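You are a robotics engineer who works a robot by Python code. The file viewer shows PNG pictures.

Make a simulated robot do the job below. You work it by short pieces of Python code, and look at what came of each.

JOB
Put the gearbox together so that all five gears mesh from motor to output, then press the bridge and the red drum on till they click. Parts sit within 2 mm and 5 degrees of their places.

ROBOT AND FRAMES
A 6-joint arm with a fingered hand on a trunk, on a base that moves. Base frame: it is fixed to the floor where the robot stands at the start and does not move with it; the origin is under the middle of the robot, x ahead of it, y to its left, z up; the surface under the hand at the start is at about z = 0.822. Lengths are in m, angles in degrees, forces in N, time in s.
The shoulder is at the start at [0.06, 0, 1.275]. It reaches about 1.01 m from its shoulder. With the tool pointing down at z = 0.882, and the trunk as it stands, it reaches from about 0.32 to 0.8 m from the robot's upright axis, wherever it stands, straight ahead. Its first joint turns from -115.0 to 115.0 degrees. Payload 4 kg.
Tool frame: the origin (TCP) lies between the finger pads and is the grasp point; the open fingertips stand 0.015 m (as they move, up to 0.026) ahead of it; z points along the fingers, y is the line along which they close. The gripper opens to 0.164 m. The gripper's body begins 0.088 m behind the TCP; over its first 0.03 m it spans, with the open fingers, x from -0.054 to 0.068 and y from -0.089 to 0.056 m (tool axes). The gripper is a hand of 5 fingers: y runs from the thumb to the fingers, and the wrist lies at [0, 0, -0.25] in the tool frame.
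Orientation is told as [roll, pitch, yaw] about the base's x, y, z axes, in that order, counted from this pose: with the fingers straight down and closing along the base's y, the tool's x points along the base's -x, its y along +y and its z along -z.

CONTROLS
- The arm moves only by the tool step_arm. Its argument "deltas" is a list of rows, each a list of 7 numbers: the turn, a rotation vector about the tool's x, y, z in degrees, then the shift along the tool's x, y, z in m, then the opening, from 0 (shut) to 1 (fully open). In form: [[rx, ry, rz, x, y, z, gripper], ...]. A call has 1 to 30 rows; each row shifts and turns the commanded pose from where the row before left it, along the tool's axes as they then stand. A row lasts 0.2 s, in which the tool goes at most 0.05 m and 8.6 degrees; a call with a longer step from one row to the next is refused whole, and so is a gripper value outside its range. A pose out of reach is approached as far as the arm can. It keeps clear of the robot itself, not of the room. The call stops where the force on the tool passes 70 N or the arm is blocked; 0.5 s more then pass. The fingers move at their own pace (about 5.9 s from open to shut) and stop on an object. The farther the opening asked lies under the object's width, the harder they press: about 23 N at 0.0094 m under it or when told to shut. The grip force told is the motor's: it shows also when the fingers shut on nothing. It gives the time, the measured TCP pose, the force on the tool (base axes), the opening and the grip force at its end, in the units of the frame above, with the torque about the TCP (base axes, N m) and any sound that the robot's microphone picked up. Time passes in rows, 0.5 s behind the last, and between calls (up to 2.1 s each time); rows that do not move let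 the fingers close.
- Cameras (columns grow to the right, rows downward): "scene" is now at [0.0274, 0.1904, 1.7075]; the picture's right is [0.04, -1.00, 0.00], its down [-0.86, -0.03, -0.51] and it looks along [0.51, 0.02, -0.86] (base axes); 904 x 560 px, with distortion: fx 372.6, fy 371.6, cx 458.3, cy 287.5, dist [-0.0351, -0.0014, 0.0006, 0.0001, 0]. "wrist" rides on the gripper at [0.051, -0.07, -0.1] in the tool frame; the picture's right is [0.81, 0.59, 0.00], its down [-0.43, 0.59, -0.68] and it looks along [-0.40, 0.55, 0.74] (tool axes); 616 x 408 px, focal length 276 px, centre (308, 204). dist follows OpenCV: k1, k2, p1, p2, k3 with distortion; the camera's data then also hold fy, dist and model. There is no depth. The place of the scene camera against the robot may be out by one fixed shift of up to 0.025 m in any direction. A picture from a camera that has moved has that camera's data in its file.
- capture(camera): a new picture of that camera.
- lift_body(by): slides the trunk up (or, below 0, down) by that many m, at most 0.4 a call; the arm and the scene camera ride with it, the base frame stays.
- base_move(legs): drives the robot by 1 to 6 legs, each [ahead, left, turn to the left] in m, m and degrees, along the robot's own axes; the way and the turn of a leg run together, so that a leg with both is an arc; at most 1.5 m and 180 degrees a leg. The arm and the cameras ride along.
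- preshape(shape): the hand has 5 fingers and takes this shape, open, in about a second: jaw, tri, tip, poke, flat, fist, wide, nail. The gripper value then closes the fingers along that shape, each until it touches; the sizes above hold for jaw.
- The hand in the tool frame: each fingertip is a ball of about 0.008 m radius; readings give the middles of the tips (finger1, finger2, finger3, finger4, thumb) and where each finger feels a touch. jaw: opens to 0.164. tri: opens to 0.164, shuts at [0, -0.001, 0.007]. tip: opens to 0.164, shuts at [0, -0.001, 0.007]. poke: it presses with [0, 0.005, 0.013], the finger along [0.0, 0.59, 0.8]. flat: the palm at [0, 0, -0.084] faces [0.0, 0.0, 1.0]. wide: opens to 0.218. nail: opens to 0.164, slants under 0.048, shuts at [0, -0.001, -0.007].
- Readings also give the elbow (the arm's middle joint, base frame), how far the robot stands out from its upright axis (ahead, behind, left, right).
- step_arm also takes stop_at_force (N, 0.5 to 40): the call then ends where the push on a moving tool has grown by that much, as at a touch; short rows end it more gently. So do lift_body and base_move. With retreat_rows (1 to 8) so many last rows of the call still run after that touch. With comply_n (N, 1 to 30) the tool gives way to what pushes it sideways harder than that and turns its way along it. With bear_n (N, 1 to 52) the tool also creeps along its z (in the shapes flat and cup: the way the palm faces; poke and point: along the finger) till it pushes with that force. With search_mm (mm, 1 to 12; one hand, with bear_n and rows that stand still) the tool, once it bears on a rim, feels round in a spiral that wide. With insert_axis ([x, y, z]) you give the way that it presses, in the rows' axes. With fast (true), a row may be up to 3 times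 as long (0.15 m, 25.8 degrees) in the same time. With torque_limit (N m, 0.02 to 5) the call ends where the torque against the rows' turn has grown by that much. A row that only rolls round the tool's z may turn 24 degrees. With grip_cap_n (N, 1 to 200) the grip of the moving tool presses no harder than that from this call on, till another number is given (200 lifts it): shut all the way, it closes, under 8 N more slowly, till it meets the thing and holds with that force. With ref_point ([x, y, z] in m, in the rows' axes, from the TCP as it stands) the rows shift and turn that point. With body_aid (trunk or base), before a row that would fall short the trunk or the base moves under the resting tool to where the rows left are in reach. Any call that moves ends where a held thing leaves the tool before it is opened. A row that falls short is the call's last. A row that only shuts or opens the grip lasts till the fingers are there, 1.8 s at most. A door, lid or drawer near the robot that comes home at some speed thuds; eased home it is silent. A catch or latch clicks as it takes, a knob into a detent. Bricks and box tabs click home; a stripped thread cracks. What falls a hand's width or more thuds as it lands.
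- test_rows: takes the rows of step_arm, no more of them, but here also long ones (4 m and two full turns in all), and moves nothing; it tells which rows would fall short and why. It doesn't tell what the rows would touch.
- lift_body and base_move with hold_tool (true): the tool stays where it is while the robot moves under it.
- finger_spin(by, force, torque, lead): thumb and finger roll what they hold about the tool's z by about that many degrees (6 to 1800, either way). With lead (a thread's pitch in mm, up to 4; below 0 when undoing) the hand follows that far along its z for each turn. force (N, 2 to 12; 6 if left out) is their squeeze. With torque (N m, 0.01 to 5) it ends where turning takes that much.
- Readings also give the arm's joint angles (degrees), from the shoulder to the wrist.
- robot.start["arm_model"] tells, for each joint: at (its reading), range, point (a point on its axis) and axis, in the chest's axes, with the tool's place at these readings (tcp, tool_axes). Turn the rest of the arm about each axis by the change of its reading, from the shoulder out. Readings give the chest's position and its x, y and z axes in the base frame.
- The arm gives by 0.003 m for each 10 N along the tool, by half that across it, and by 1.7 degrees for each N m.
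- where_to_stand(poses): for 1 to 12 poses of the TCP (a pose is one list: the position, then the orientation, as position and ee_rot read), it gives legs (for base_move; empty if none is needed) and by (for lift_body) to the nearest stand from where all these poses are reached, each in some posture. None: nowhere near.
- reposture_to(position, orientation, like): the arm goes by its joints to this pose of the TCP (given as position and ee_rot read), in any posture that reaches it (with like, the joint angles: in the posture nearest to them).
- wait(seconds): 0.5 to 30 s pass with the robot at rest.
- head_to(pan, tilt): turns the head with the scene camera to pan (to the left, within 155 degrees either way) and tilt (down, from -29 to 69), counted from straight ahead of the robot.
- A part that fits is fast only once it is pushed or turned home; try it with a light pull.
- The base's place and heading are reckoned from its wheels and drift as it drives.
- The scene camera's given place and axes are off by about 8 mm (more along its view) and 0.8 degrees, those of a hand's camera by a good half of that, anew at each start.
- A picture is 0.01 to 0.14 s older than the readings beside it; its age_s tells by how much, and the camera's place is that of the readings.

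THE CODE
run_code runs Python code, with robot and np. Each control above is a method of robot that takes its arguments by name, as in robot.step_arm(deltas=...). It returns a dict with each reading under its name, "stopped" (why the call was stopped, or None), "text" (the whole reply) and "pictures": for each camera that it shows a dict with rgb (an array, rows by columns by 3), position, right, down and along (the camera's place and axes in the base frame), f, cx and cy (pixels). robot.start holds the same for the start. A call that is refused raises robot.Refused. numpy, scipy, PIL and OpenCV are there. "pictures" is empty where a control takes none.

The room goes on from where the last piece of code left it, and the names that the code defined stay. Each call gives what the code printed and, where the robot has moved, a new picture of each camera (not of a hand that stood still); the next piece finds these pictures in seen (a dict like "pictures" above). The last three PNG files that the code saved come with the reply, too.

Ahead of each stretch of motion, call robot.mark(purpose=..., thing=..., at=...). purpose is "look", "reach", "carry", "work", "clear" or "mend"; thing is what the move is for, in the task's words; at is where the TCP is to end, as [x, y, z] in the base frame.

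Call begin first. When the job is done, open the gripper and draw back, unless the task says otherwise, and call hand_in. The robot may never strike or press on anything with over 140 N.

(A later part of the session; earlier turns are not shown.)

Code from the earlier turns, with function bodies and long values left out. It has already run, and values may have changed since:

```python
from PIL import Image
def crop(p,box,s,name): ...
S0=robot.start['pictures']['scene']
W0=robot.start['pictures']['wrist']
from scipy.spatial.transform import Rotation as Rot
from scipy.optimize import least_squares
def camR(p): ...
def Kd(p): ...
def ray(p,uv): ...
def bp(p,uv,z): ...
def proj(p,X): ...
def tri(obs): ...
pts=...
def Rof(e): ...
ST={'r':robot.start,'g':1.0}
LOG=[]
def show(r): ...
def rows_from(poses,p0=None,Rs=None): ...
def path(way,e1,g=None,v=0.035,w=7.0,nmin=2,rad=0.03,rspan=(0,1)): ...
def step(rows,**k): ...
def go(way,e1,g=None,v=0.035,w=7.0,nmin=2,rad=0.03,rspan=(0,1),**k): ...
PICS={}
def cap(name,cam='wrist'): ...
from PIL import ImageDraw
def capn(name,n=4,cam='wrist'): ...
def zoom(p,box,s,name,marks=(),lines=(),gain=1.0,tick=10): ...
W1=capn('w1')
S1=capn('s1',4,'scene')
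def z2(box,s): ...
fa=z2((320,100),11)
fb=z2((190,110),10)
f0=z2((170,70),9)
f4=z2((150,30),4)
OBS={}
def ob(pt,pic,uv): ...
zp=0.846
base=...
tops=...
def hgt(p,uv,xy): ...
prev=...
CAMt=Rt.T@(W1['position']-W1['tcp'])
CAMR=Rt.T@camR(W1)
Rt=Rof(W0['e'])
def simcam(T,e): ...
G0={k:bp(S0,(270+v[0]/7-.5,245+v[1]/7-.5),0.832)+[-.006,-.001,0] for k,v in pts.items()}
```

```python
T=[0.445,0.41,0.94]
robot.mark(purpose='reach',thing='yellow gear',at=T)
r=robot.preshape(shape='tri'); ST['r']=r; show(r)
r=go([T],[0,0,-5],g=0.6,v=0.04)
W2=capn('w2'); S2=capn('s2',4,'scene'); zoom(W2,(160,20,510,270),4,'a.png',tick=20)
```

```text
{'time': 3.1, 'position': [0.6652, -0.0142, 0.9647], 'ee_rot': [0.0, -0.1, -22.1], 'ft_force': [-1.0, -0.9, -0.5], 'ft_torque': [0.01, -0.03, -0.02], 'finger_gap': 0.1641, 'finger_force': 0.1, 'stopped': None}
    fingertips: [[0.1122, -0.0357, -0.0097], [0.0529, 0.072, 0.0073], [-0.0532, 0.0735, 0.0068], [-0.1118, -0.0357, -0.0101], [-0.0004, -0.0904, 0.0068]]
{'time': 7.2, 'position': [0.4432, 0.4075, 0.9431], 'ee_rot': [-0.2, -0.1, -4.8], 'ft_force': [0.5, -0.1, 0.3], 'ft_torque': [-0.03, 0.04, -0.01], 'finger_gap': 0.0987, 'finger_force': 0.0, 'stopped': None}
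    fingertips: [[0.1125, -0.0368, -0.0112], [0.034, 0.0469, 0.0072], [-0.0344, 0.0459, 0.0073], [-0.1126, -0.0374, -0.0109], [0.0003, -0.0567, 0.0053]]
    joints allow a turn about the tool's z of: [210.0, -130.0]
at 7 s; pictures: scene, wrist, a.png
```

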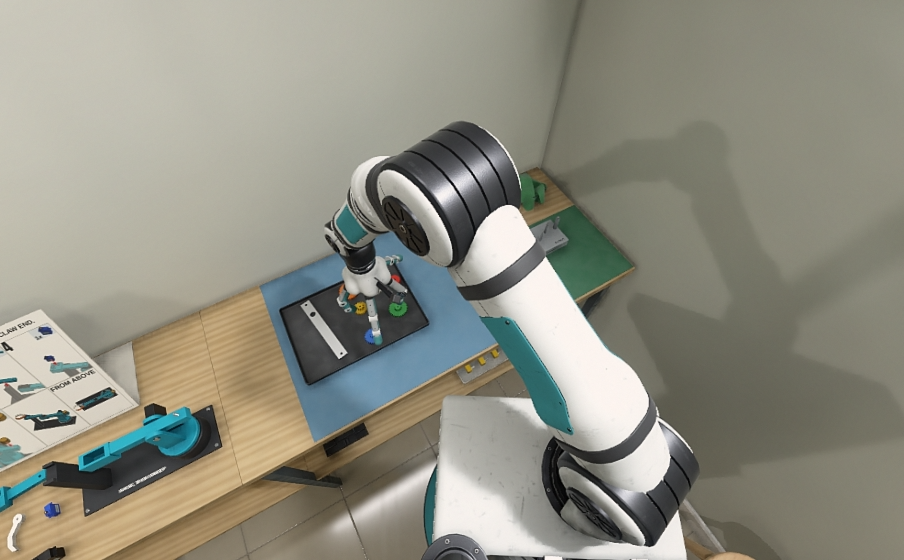

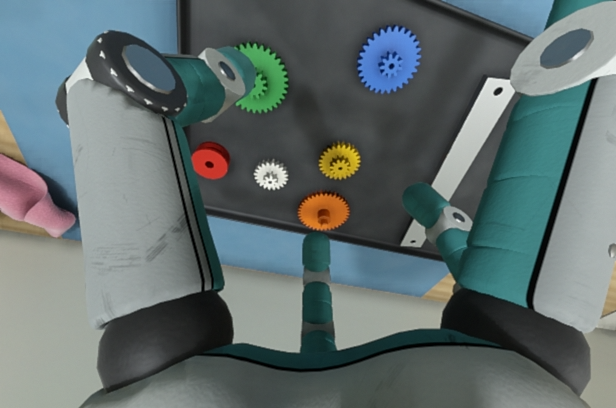

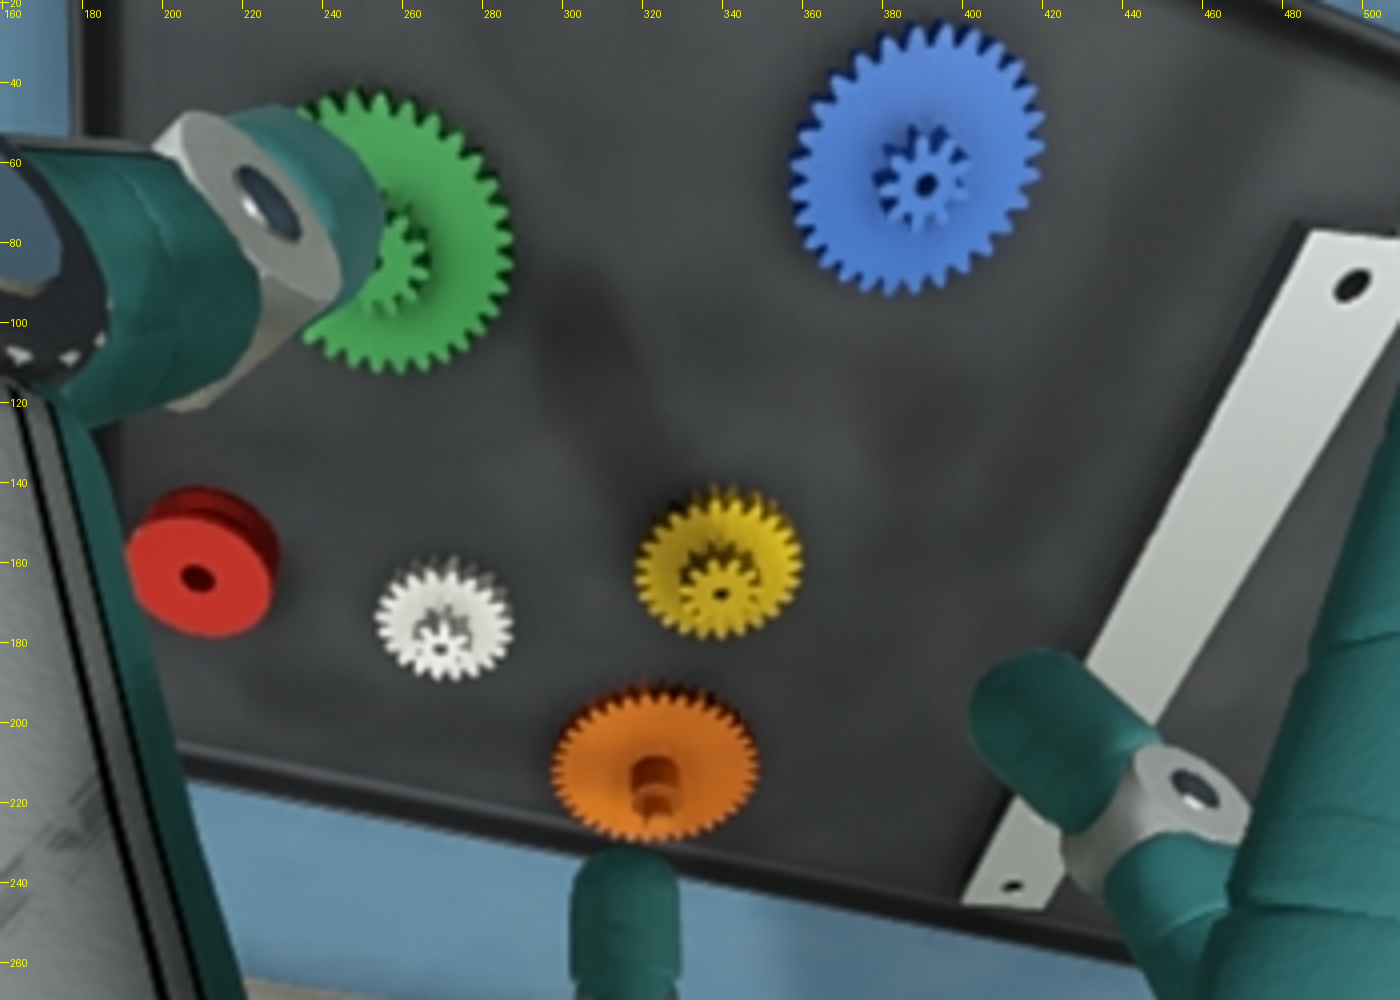

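```python
from scipy.ndimage import map_coordinates
from scipy.optimize import minimize
def samp(p,X,order=1):
    uv=proj(p,X.reshape(-1,3)).reshape(-1,2)
    return np.stack([map_coordinates(p['rgb'][...,c].astype(float),[uv[:,1],uv[:,0]],order=order,mode='nearest') for c in range(3)],-1).reshape(X.shape[:-1]+(3,))
def rect(p,c,half=0.032,n=400):
    a=np.linspace(half,-half,n); X=np.stack(np.broadcast_arrays(c[0]+a[:,None],c[1]+a[None,:],c[2]+0*a[:,None]),-1)
    return np.clip(samp(p,X,3),0,255).astype(np.uint8)   # up = +x, left = +y
def ring(p,c,r,n=360):
    t=np.arange(n)*2*np.pi/n
    return t,samp(p,np.c_[c[0]+r*np.cos(t),c[1]+r*np.sin(t),c[2]+0*t])
g=z2((160,20),4)
cen={'yellow':g(718,568),'white':g(444,624),'blue':g(920,160),'green':g(385,238),'orange':g(655,768)}
ims=[];GC={}
for k,uv in cen.items():
    c=bp(W2,uv,0.833); GC[k]=c; ims.append(rect(W2,c))
    best=[]
    for N in range(16,42):
        def f(x):
            t,s=ring(W2,[c[0]+x[0]*1e-3,c[1]+x[1]*1e-3,c[2]],x[2]*1e-3); return -abs((s.max(1)*np.exp(1j*N*t)).mean())
        o=minimize(f,[0,0,N*.75],method='Nelder-Mead',options=dict(initial_simplex=np.array([0,0,N*.75])+np.r_[np.zeros((1,3)),np.eye(3)*.7],xatol=.02,fatol=.02)); best.append((round(o.fun,1),N,o.x.round(2)))
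    best.sort(key=lambda a:a[0]); print(k,c,best[:3])
ims.append(rect(W2,bp(W2,g(198,577),0.843)))
Image.fromarray(np.vstack([np.hstack(ims[:3]),np.hstack(ims[3:])])).save('a.png')
zoom(W2,(245,130,370,240),10,'b.png')
```

```text
yellow [0.458  0.4665 0.833 ] [(np.float64(-20.6), 24, array([ 0.73,  1.16, 17.56])), (np.float64(-13.9), 23, array([ 1.53,  0.26, 17.13])), (np.float64(-12.5), 25, array([ 1.88,  1.35, 18.25]))]
white [0.5164 0.437  0.833 ] [(np.float64(-25.9), 20, array([ 0.74,  0.76, 14.95])), (np.float64(-17.2), 19, array([ 1.24, -0.29, 14.14])), (np.float64(-16.2), 21, array([-0.42,  0.88, 15.55]))]
blue [0.3808 0.4213 0.833 ] [(np.float64(-30.3), 28, array([ 1.39,  1.03, 20.54])), (np.float64(-19.3), 27, array([ 0.4 ,  0.45, 19.89])), (np.float64(-17.7), 29, array([ 0.3 ,  0.67, 21.02]))]
green [0.4613 0.369  0.833 ] [(np.float64(-18.1), 32, array([ 1.89,  0.04, 23.53])), (np.float64(-17.4), 31, array([ 1.27,  0.88, 22.88])), (np.float64(-15.3), 33, array([ 2.51, -0.71, 23.84]))]
orange [0.5082 0.5064 0.833 ] [(np.float64(-12.0), 36, array([ 1.2 ,  1.42, 26.3 ])), (np.float64(-8.4), 35, array([ 0.07,  1.76, 25.74])), (np.float64(-7.6), 37, array([ 2.25,  1.06, 26.89]))]
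at 7 s; pictures: a.png, b.png
```

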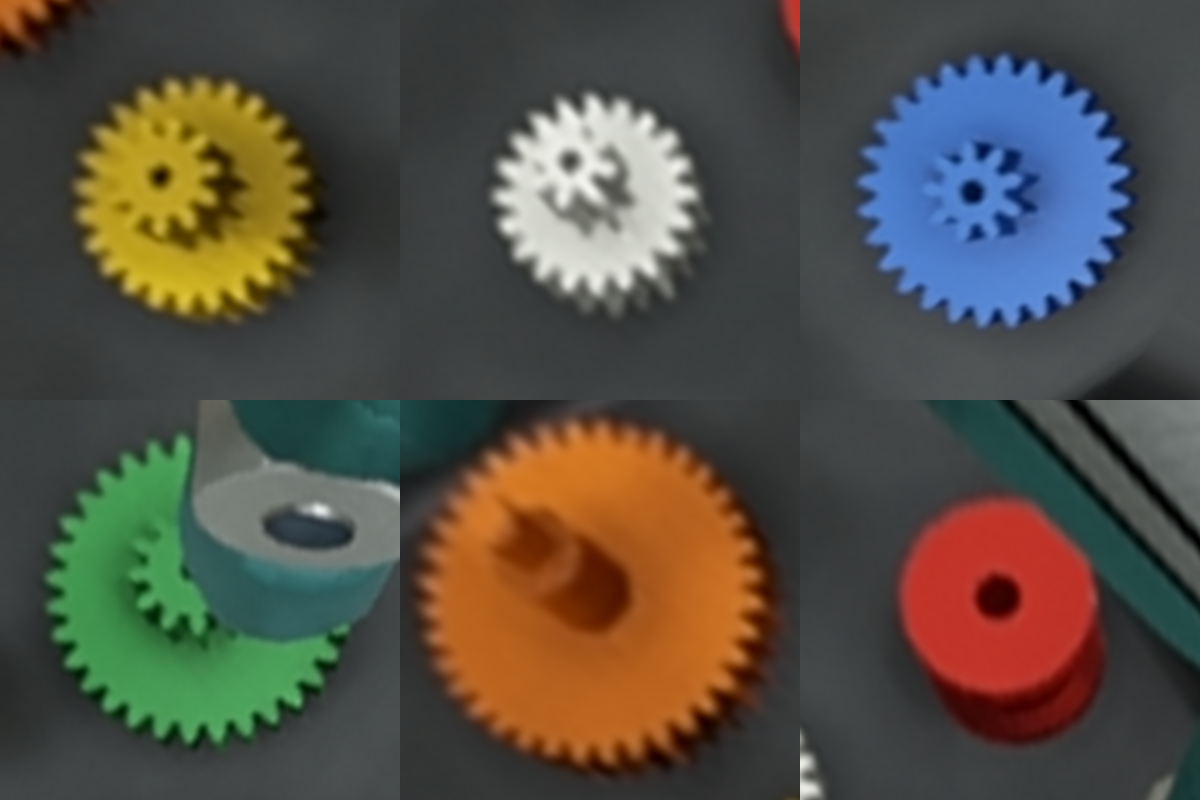

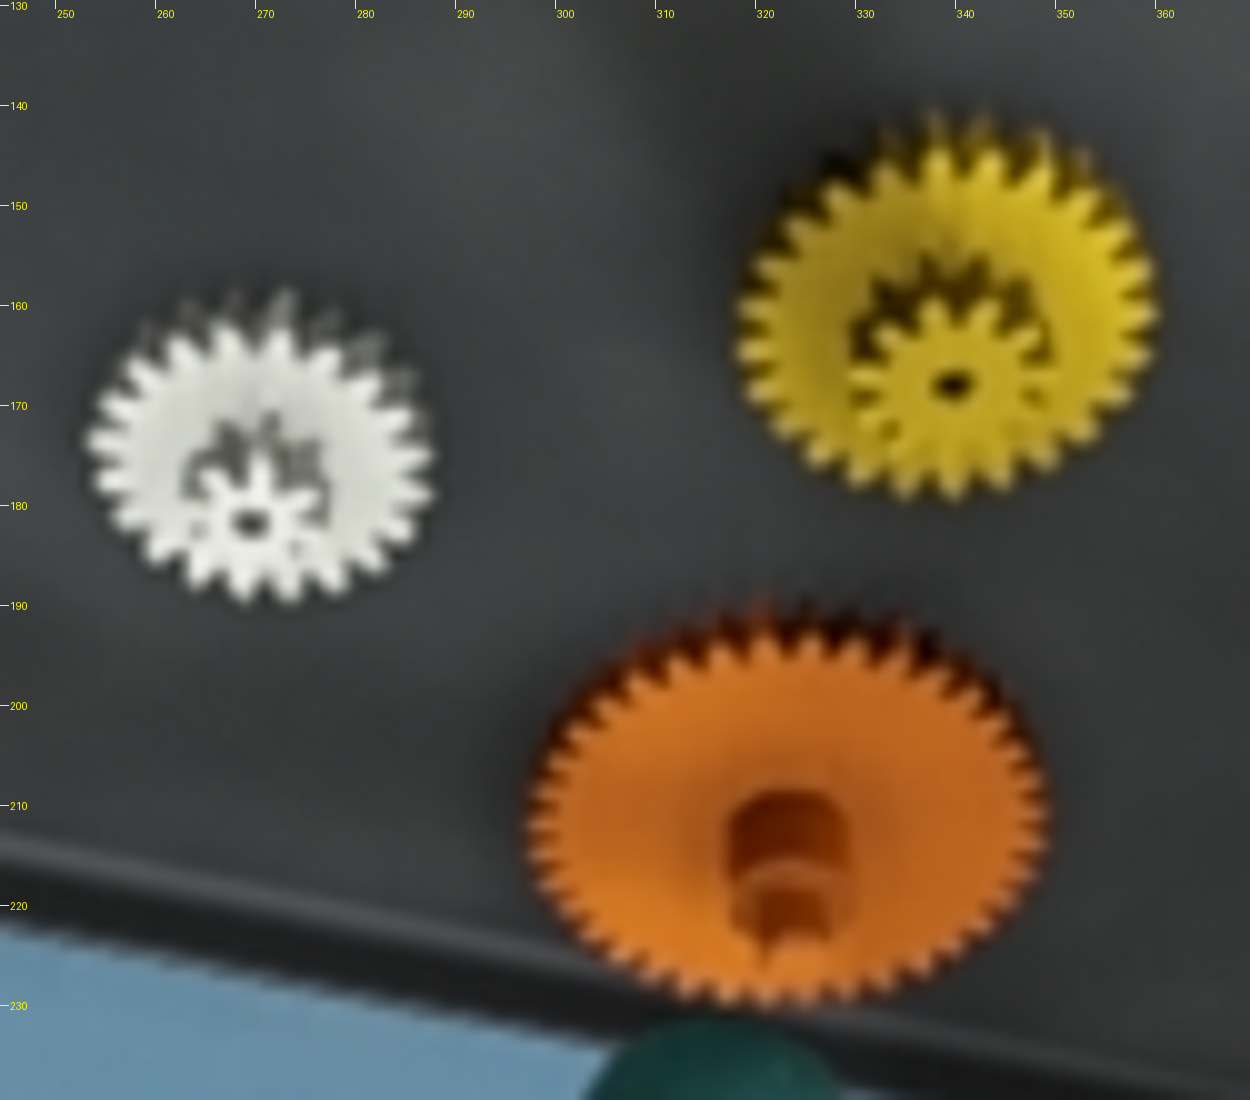

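```python
TC=dict(position=np.array([0.051,-0.07,-0.1]),right=CAMR[:,0],down=CAMR[:,1],along=CAMR[:,2],f=276.3,cx=308.,cy=204.)
def sph(p,c,r):
    d=np.array(c)-p['position'];d/=np.linalg.norm(d);a=np.cross(d,[1,0,.1]);a/=np.linalg.norm(a);b=np.cross(d,a);t=np.linspace(0,2*np.pi,50)
    return proj(p,c+r*(np.outer(np.cos(t),a)+np.outer(np.sin(t),b)))
Rt=Rof(W2['e']); print(Rt.T@(W2['position']-W2['tcp']), Rt.T@camR(W2))
tips=[0.0573*np.array([np.sin(a),np.cos(a),0])+[0,0,.007] for a in np.radians([36,-36,180])]
zoom(W2,(200,30,480,290),4,'a.png',marks=[proj(TC,t) for t in tips],lines=[sph(TC,t,.008) for t in tips],tick=20,gain=1.4)
zoom(W2,(290,220,345,290),12,'b.png',marks=[proj(TC,t) for t in tips],lines=[sph(TC,t,.008) for t in tips],gain=1.8)
zoom(W2,(390,170,470,240),12,'c.png',marks=[proj(TC,t) for t in tips],lines=[sph(TC,t,.008) for t in tips],gain=1.8)
print([proj(TC,t) for t in tips])
```

```text
[ 0.0507 -0.0702 -0.1002] [[ 0.8086 -0.4333 -0.3981]
 [ 0.5884  0.5948  0.5477]
 [-0.0005 -0.6771  0.7359]]
[array([409.0203, 211.8159]), array([308.1879, 256.255 ]), array([220.3347,  92.149 ])]
at 7 s; pictures: a.png, b.png, c.png
```

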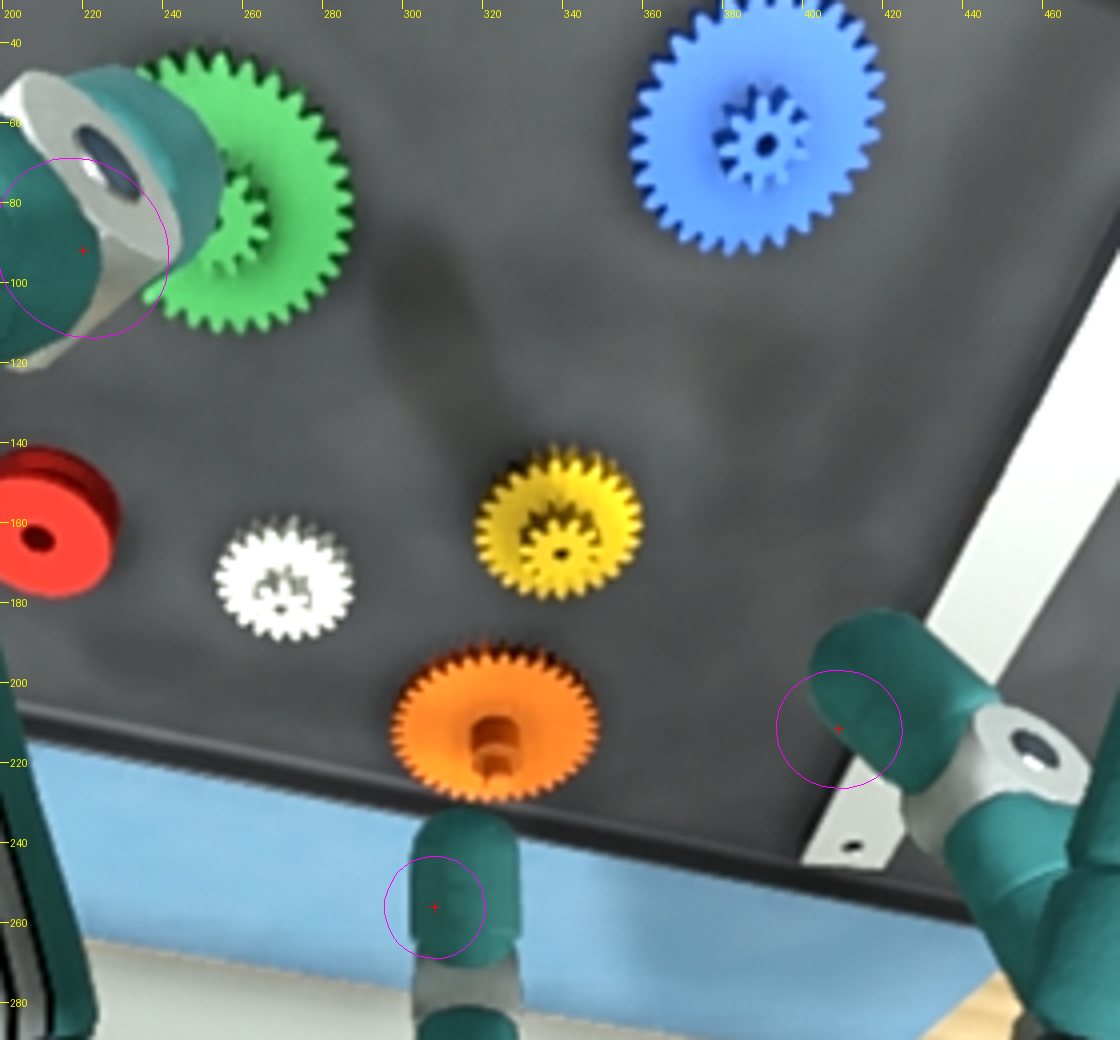

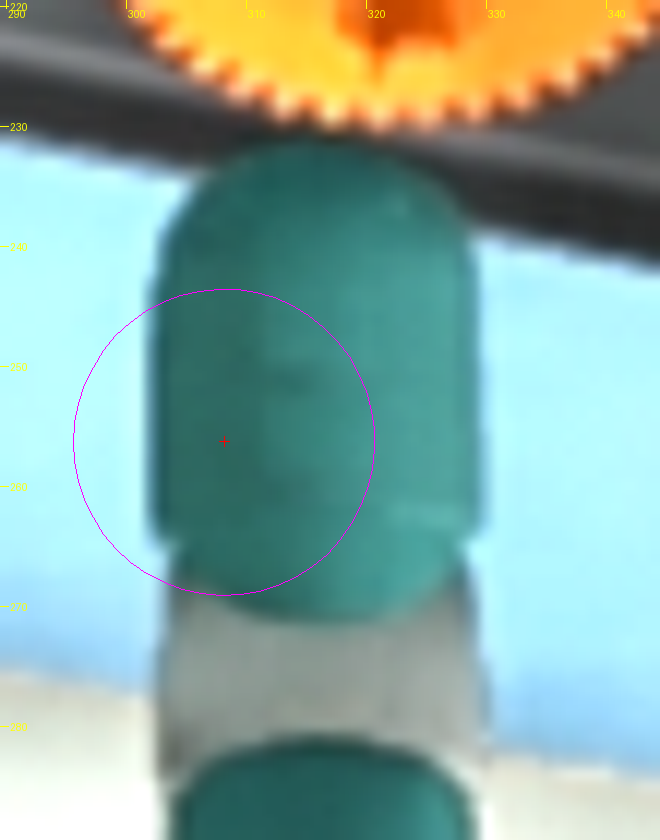

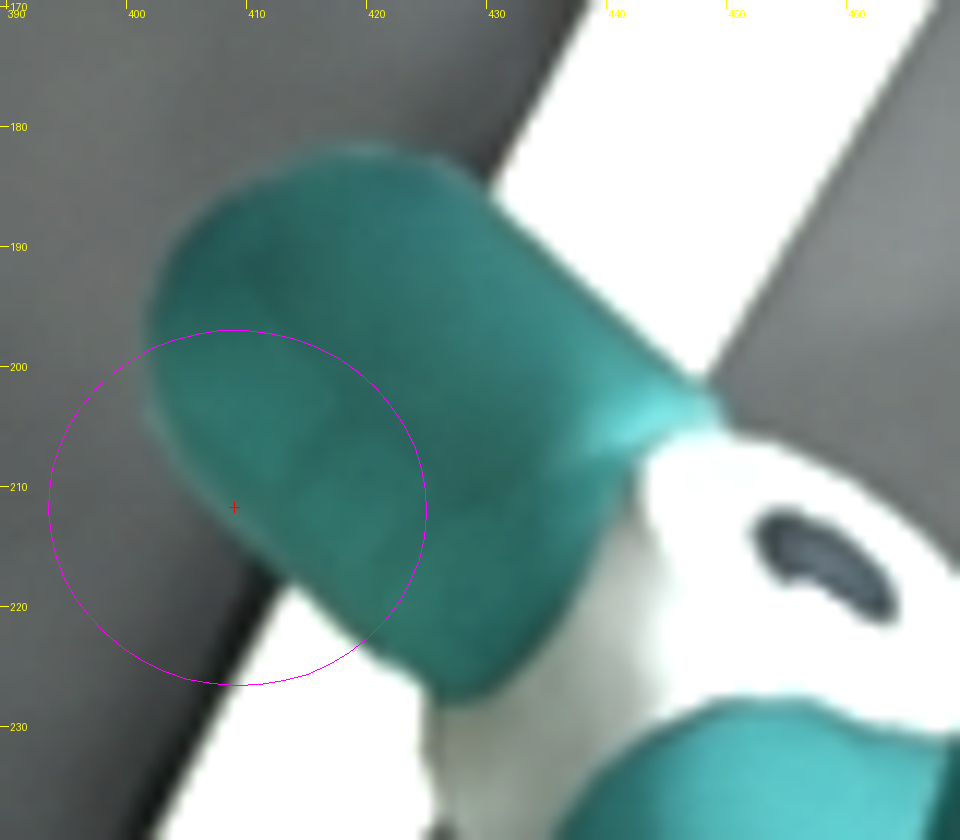

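```python
zoom(W1,(290,245,345,315),12,'a.png',gain=1.8)
zoom(W2,(200,35,270,115),12,'b.png',gain=1.3)
zoom(W0,(360,175,470,275),10,'c.png',gain=1.3)
```

```text
at 7 s; pictures: a.png, b.png, c.png
```

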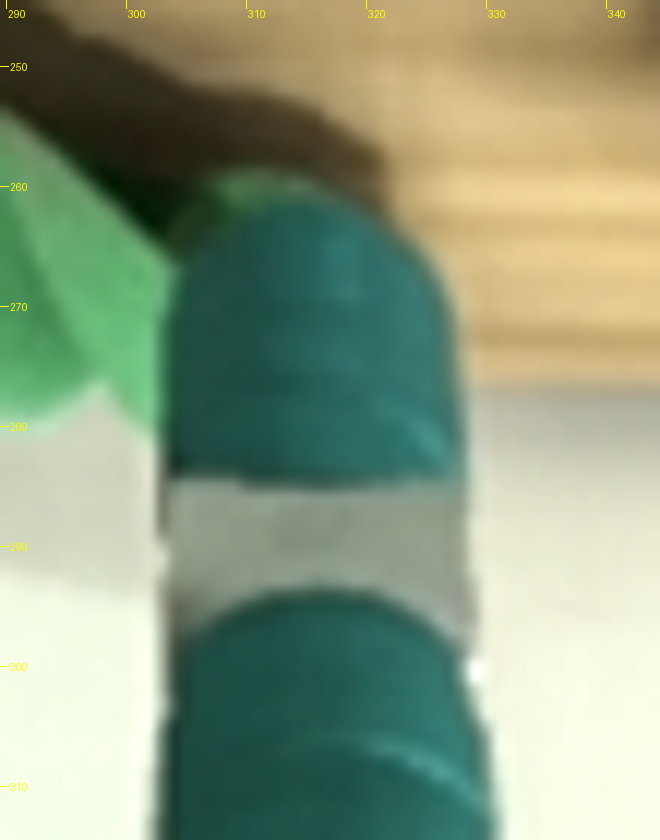

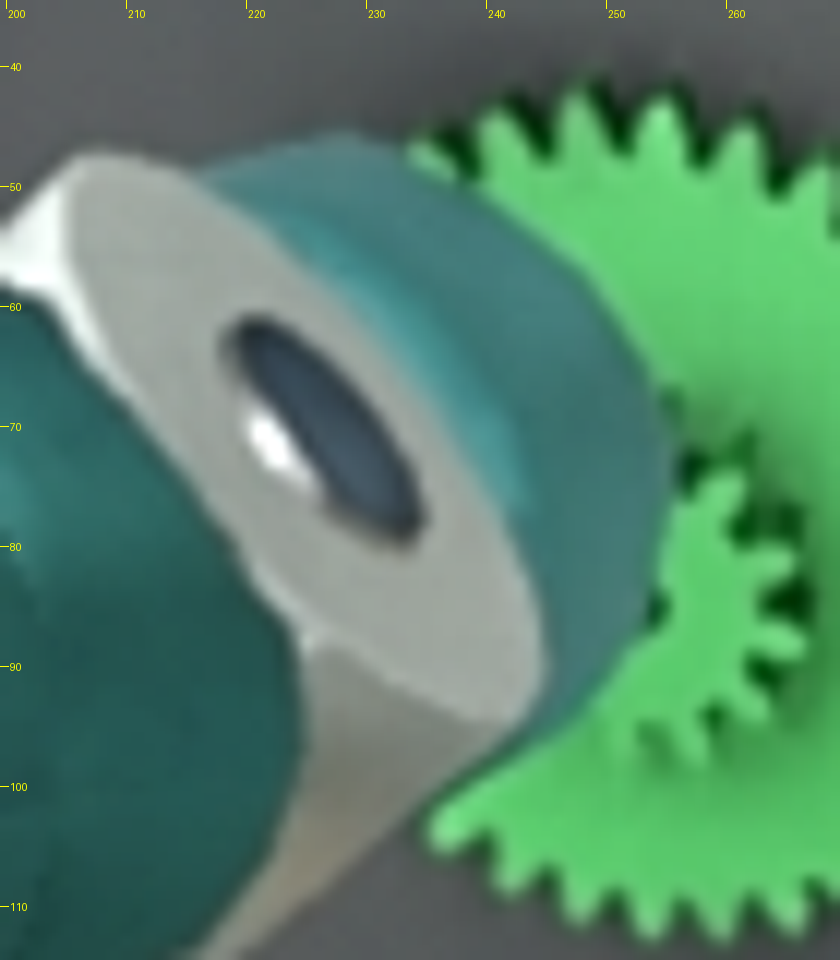

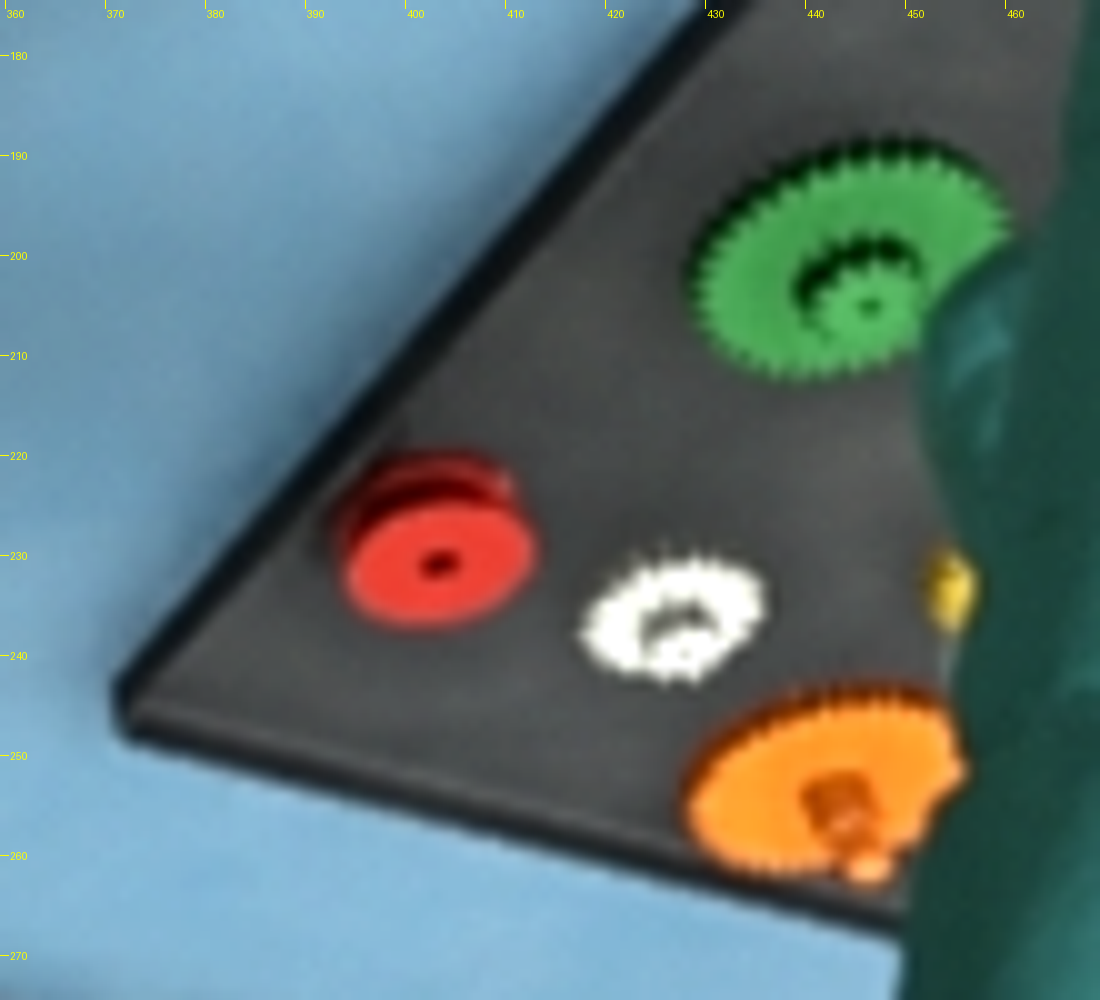

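```python
a36=np.radians(36); ct,st_=0.7355,np.sqrt(1-0.7355**2)
hd=np.array([-np.sin(a36),np.cos(a36),0]); rt=np.array([np.cos(a36),np.sin(a36),0])
NR=np.array([rt,hd*ct-[0,0,st_],hd*st_+[0,0,ct]]).T; Nt=np.array([0.0509,-0.0700,-0.0999])
def toolpose(p):
    R1=Rof(p['e']);R2=camR(p)@NR.T
    R=Rot.from_matrix([R1,R2]).mean().as_matrix()
    return .5*(p['tcp']+p['position']-R2@Nt),R
def mk(t,R,rgb=None): return dict(position=t,right=R[:,0],down=R[:,1],along=R[:,2],f=276.3,cx=307.5,cy=203.5,rgb=rgb)
fz=z2((360,175),10); fy_=z2((245,130),10)
ob('red_t','w0',fz(439,564));ob('red_t','w2',g(198,577))
ob('white_t','w0',fz(685,653));ob('white_t','w2',fy_(250,523))
ob('or_t','w0',fz(868,866));ob('or_t','w2',fy_(795,960))
def tipat(r,a,z=.007): return np.array([r*np.sin(np.radians(a)),r*np.cos(np.radians(a)),z])
SIL=[(tipat(.0573,-36),[z2((290,220),12)(*q) for q in [(318,140),(200,180),(162,240),(430,178),(470,230),(153,310),(481,310)]]),
 (tipat(.0573,36),[z2((390,170),12)(*q) for q in [(145,335),(170,250),(240,185),(355,143),(440,160),(150,410),(185,475)]]),
 (tipat(.0573,180,.0065),[z2((200,35),12)(*q) for q in [(340,132),(480,190),(580,270),(655,390),(672,480),(650,620),(580,710)]]),
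 (tipat(.090,-36),[z2((290,245),12)(*q) for q in [(180,270),(230,220),(300,193),(380,220),(435,275),(458,350),(163,350)]])]
CAL={}
def ba(verbose=True,extra=None):
    pts_=[k for k,o in OBS.items() if len(o)>1]; pics=sorted({a for k in pts_ for a in OBS[k]})
    TP={a:toolpose(PICS[a]) for a in pics}
    x0=np.r_[np.zeros(6),8.5,np.zeros(6*len(pics)),np.concatenate([tri([(PICS[a],b) for a,b in OBS[k].items()])[0]*1e3 for k in pts_])]
    def unpack(x):
        ct_=Nt+x[:3]*1e-3; cR=NR@Rot.from_rotvec(x[3:6],degrees=True).as_matrix(); cams={};tp={}
        for i,a in enumerate(pics):
            d=x[7+6*i:13+6*i]; t=TP[a][0]+d[:3]*1e-3; R=Rot.from_rotvec(d[3:],degrees=True).as_matrix()@TP[a][1]; cams[a]=(t+R@ct_,R@cR);tp[a]=(t,R)
        return ct_,cR,cams,dict(zip(pts_,x[7+6*len(pics):].reshape(-1,3)*1e-3)),tp
    def res(x):
        ct_,cR,cams,X,tp=unpack(x); o=[x[:3]/5,x[3:6]/.5,[(x[6]-8.3)/.5],(x[7:7+6*len(pics)].reshape(-1,6)/[.5,.5,.5,.1,.1,.15]).ravel()]
        for k in pts_:
            for a,uv in OBS[k].items():
                c=(X[k]-cams[a][0])@cams[a][1]; o.append((c[:2]/c[2]*276.3+[307.5,203.5]-uv)/.5)
        for c,uvs in SIL:
            r_=ray(mk(ct_,cR),uvs); o.append((np.linalg.norm(np.cross(r_,c-ct_),axis=1)*1e3-x[6])/1.0)
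        if extra: o.append(extra(ct_,cR,X))
        return np.concatenate(o)
    s=least_squares(res,x0,loss='soft_l1'); ct_,cR,cams,X,tp=unpack(s.x); CAL.update(t=ct_,R=cR,X=X,tp=tp)
    if verbose:
        print(s.x[:7],np.sqrt(np.diag(np.linalg.inv(s.jac.T@s.jac)))[:7],s.cost,len(s.fun))
        for i,a in enumerate(pics): print(a,s.x[7+6*i:13+6*i].round(2))
        for k in X: print(k,X[k])
ba()
def cc(name):
    p=PICS[name]; t,R=CAL['tp'].get(name) or toolpose(p); return mk(t+R@CAL['t'],R@CAL['R'],p['rgb'])
def fitwheel(p,c,N,dr=0.0,ch=None,mask=None):
    # centre (x,y,z) and tooth phase from the ring of teeth at known radius
    def val(x):
        tot=0
        for d in (-.4,.2,.8):
            t,s=ring(p,np.array(c)+x*1e-3,(N*.75+dr+d)*1e-3); s=s.max(1) if ch is None else s@np.array(ch)
            m=np.ones(len(t),bool) if mask is None else mask(np.degrees(t)); s=s-s[m].mean()
            tot=tot+(s*np.exp(1j*N*t))[m].mean()/3
        return tot
    return val
C2=cc('w2')
for k,uv,N in [('yellow',fy_(952,384),24),('white',fy_(250,523),20),('blue',g(926,184),28)]:
    for z in (0.826,0.830,0.834,0.838):
        c=bp(C2,cen[k],z); f=fitwheel(C2,c,N,-.3)
        o=minimize(lambda x:-abs(f(np.r_[x,0])),[.5,.5],method='Nelder-Mead',options=dict(xatol=.01,fatol=.01)); c=c+np.r_[o.x,0]*1e-3
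        print(k,c,round(o.fun,1),np.degrees(np.angle(f(np.r_[o.x,0])))/N,'pinion h',hgt(C2,uv,c)-z)
```

```text
[-6.5247  0.6002 -2.7872 -0.7051 -0.1413  0.0323  8.7684] [0.8869 0.9482 1.2747 0.2806 0.3529 0.1579 0.28  ] 4.178591176388622 93
w0 [ 0.08  0.07  0.08  0.02 -0.01 -0.03]
w1 [-0.06 -0.05 -0.05 -0.01 -0.    0.03]
w2 [-0.02 -0.01 -0.03 -0.01  0.    0.01]
motor_t [0.6606 0.0582 0.8555]
s1_t [0.6829 0.0474 0.8612]
s2_t [0.6841 0.0241 0.8685]
p1_t [0.6624 0.0872 0.8958]
p1_c [0.6625 0.0873 0.8895]
cA [0.6091 0.0655 0.8429]
s2_c [0.6836 0.0234 0.856 ]
red_t [0.5564 0.3929 0.8395]
white_t [0.5288 0.4423 0.8413]
or_t [0.5208 0.5143 0.8521]
yellow [0.4713 0.4771 0.826 ] -17.0 -4.245937681253673 pinion h 0.008367377161081158
yellow [0.4699 0.4747 0.83  ] -18.5 -4.243629968371229 pinion h 0.008176718194547572
yellow [0.4685 0.4723 0.834 ] -19.2 -4.241365551495988 pinion h 0.00802763596899081
yellow [0.4671 0.4698 0.838 ] -18.9 -4.228441752081264 pinion h 0.007826808129110296
white [0.5331 0.4456 0.826 ] -20.3 1.0972953039239608 pinion h 0.008690046485236969
white [0.5306 0.4437 0.83  ] -22.2 1.0972223135942731 pinion h 0.008514173489074017
white [0.5281 0.4419 0.834 ] -23.6 1.0969276741228458 pinion h 0.008331098196222464
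white [0.5255 0.44   0.838 ] -24.2 1.1042019542119499 pinion h 0.008146945390851035
blue [0.3905 0.4287 0.826 ] -25.7 -4.415154280729677 pinion h 0.008123109692915853
blue [0.3905 0.4272 0.83  ] -28.0 -4.422766976779068 pinion h 0.007948994910531249
blue [0.3906 0.4256 0.834 ] -28.3 -4.421491011515142 pinion h 0.0077201658289858255
blue [0.3906 0.4241 0.838 ] -25.9 -4.435388460971681 pinion h 0.007511948942555691
at 7 s; pictures: none, as the robot has not moved
```

```python
T=[0.4689,0.4729,0.866]
robot.mark(purpose='reach',thing='yellow gear',at=[0.4689,0.4729,0.848])
r=go([[0.4689,0.4729,0.89],T],[0,0,-8],g=0.026/0.164,nmin=12)
W3=capn('w3')
def circ(p,c,r,R=None):
    t=np.linspace(0,2*np.pi,60); d=r*np.c_[np.cos(t),np.sin(t),0*t]
    return proj(p,np.array(c)+(d if R is None else d@R.T))
C3=cc('w3'); t3,R3=toolpose(W3); print(t3)
Y=np.array([0.4689,0.4729,0.833])
zoom(W3,(250,100,390,240),8,'a.png',marks=[proj(C3,Y+[0,0,.008])],lines=[circ(C3,Y,.0195)]+[sph(C3,t3+R3@W3['tips'][i],.0085) for i in (1,2,4)])
```

```text
{'time': 10.1, 'position': [0.4696, 0.4731, 0.8641], 'ee_rot': [-0.1, 0.0, -8.2], 'ft_force': [-0.4, 0.9, 0.0], 'ft_torque': [0.01, 0.04, 0.02], 'finger_gap': 0.0265, 'finger_force': 0.1, 'stopped': None}
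    fingertips: [[0.1103, -0.0359, -0.01], [0.0121, 0.0172, 0.0059], [-0.0126, 0.017, 0.0059], [-0.1107, -0.0361, -0.0079], [0.0001, -0.0211, 0.0056]]
    joints allow a turn about the tool's z of: [200.0, -140.0]
[0.4689 0.4728 0.8636]
at 10 s; pictures: scene, wrist, a.png
```

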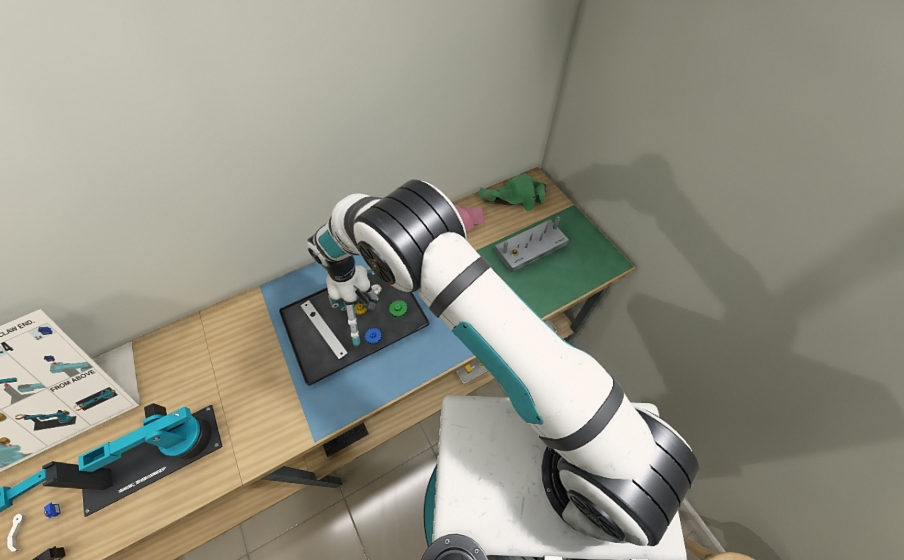

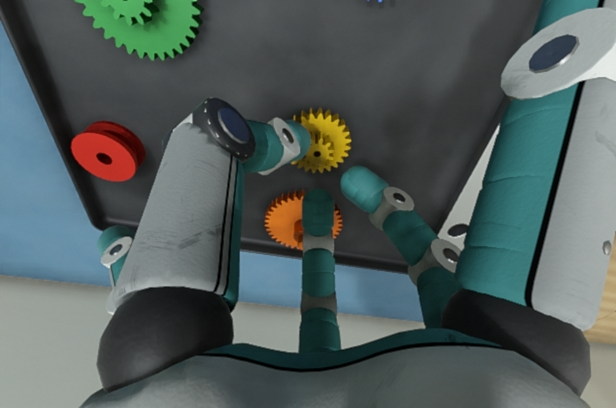

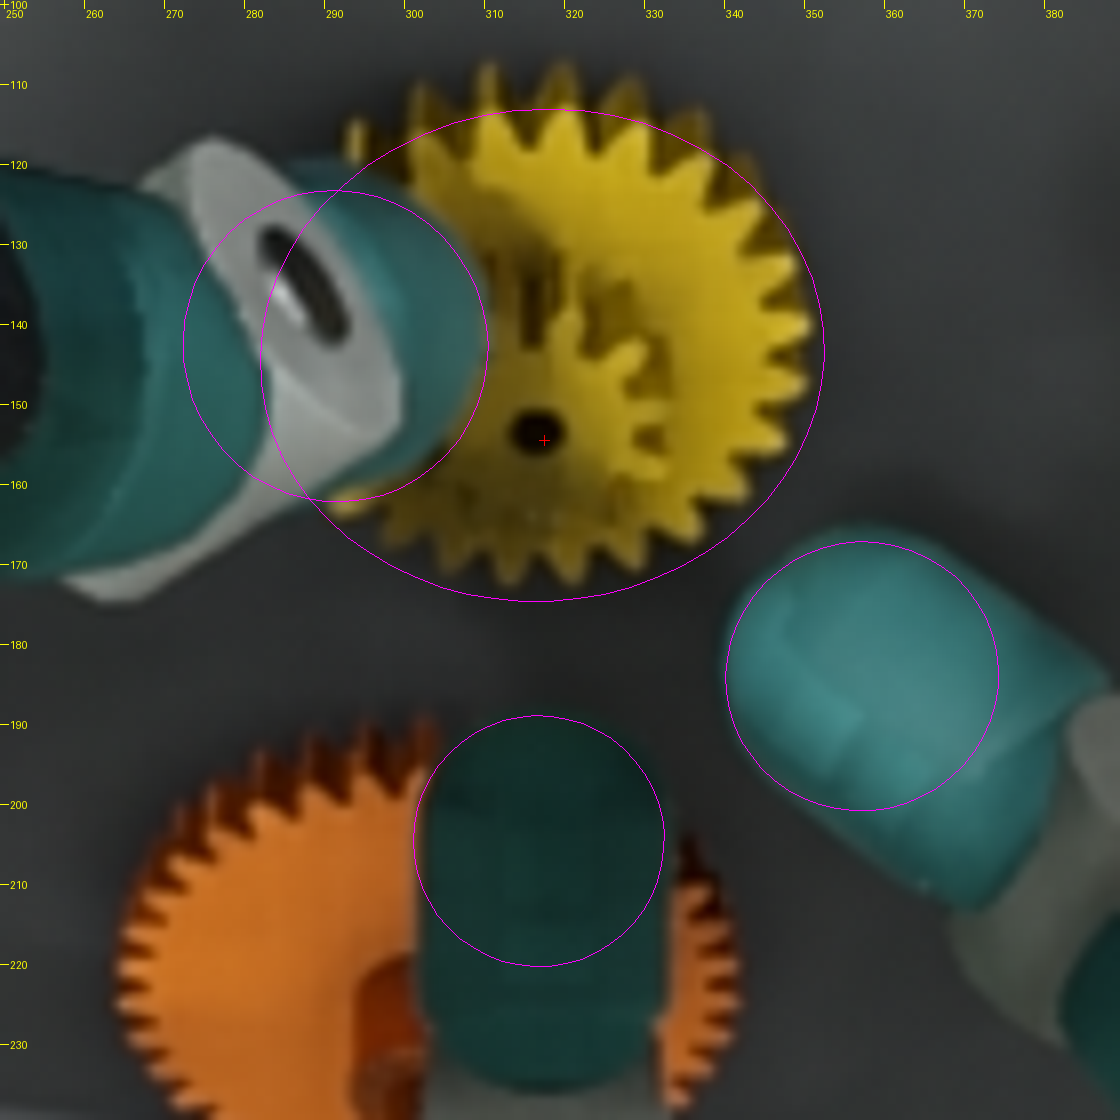

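```python
def blob(p,uv,rad=6,dark=True):
    u,v=int(round(uv[0])),int(round(uv[1])); a=p['rgb'][v-rad:v+rad+1,u-rad:u+rad+1].astype(float).max(2)
    if not dark: a=255-a
    th=.5*(a.min()+np.median(np.r_[a[0],a[-1],a[:,0],a[:,-1]])); w=np.clip(th-a,0,None); w=np.minimum(w,w.max()*.5); yy,xx=np.mgrid[-rad:rad+1,-rad:rad+1]
    return (u+(w*xx).sum()/w.sum(),v+(w*yy).sum()/w.sum())
ob('yel_t','w2',blob(W2,fy_(952,384),3)); ob('yel_t','w3',blob(W3,(316.6,153.5),5)); ob('red_t','w3',blob(W3,(103,157),9))
print(OBS['yel_t'],OBS['red_t'])
f3=z2((250,100),8)
SIL+= [(tipat(.0212,36,.006),[f3(*q) for q in [(720,670),(735,600),(790,545),(860,523),(930,535),(735,745)]]),(tipat(.0212,180,.006),[f3(*q) for q in [(330,156),(420,195),(480,260),(490,320),(470,400),(410,462)]])]
ba()
for r in LOG: print(r['position'],r['chest position'],r['chest axes'][2],r['joint angles'],r['trunk travel left (down, up)'],r['robot x, y, heading'])
C3=cc('w3'); c=CAL['X']['yel_t']-[0,0,.008]
f=fitwheel(C3,c,24,-.3,mask=lambda t:(t<230)|(t>350))
o=minimize(lambda x:-abs(f(x)),[0,0,0],method='Powell'); print(c,o.x,o.fun,np.degrees(np.angle(f(o.x)))/24)
print(hgt(C3,f3(488,62),bp(C3,f3(488,110),c[2]))-c[2])
```

```text
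{'w2': (np.float64(339.93727726300784), np.float64(168.14255167498217)), 'w3': (np.float64(316.5152736529487), np.float64(153.82477725922783))} {'w0': (403.4, 230.9), 'w2': (209.0, 163.75), 'w3': (np.float64(103.78176328502416), np.float64(158.12173913043478))}
[-6.3795  1.5306 -3.0388 -0.5353 -0.3494 -0.0106  8.8519] [0.7953 0.8273 1.1244 0.2252 0.3246 0.1571 0.235 ] 6.196764453305844 117
w0 [ 0.17  0.1   0.1   0.04 -0.03 -0.07]
w1 [-0.08 -0.09 -0.06 -0.01  0.    0.03]
w2 [-0.14  0.06 -0.12 -0.    0.02  0.02]
w3 [ 0.05 -0.06  0.08 -0.01 -0.01  0.  ]
motor_t [0.6603 0.0571 0.8568]
s1_t [0.6824 0.0462 0.8628]
s2_t [0.6835 0.0231 0.8703]
p1_t [0.6623 0.0862 0.8965]
p1_c [0.6624 0.0863 0.8903]
cA [0.6092 0.0646 0.8439]
s2_c [0.6829 0.0224 0.8579]
red_t [0.5581 0.3933 0.8372]
white_t [0.5305 0.4433 0.8386]
or_t [0.5228 0.5168 0.8487]
yel_t [0.4675 0.4705 0.8449]
[0.6651, -0.0139, 0.9647] [0.0015, 0.0009, 1.2761] [0.002, 0.0008, 1.0] [1.5, 48.9, 0.0, 86.5, 0.0, 44.4, -69.8] [-0.803, 0.187] [0.002, 0.0055, -0.1]
[0.4432, 0.4075, 0.9431] [0.0018, 0.0036, 1.275] [0.0012, 0.0025, 1.0] [-46.7, 46.0, 0.0, 96.7, -0.1, 37.3, -38.4] [-0.803, 0.187] [0.002, 0.0055, -0.1]
[0.4696, 0.4731, 0.8641] [0.002, 0.004, 1.275] [0.0014, 0.0028, 1.0] [-49.1, 62.9, 0.0, 77.0, 0.0, 40.0, -32.7] [-0.803, 0.187] [0.002, 0.0055, -0.1]
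[0.4675 0.4705 0.8369] [ 2.2532  2.6828 -6.0865] -23.608429184520485 -4.11750519515387
-0.006901690171408736
at 10 s; pictures: none, as the robot has not moved
```

```python
def dn(ds,g=None): return [[0,0,0,0,0,float(d)*1e-3,float(ST['g'] if g is None else g)] for d in ds]
r=step(dn([5,5,3,1.5]+[1]*8),stop_at_force=2.5)
W4=capn('w4'); C4=cc('w4'); t4,R4=toolpose(W4); print(t4)
zoom(W4,(250,100,390,240),8,'a.png',marks=[proj(C4,t4-[0,0,.006])],lines=[circ(C4,t4-[0,0,.014],.0195)])
```

```text
{'time': 12.6, 'position': [0.4693, 0.4738, 0.8476], 'ee_rot': [-0.2, 0.0, -8.2], 'ft_force': [-0.5, 0.3, 3.0], 'ft_torque': [-0.03, 0.02, 0.03], 'finger_gap': 0.0249, 'finger_force': 0.1, 'stopped': "stopped in row 10: the force on the tool changed by as much as was asked; the commanded pose now lies on the row's line, as far along as the tool got"}
    fingertips: [[0.1114, -0.0356, -0.0091], [0.0123, 0.0174, 0.0072], [-0.0126, 0.017, 0.0059], [-0.1107, -0.0361, -0.0079], [0.0003, -0.0206, 0.0067]]
    touch: [-, [0.0115, 0.0152, 0.0141], -, -, [-0.0003, -0.0206, 0.0134]]
    joints allow a turn about the tool's z of: [200.0, -140.0]
    stopped in row 10: the force on the tool changed by as much as was asked; the commanded pose now lies on the row's line, as far along as the tool got
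[0.469  0.4738 0.8472]
at 13 s; pictures: scene, wrist, a.png
```

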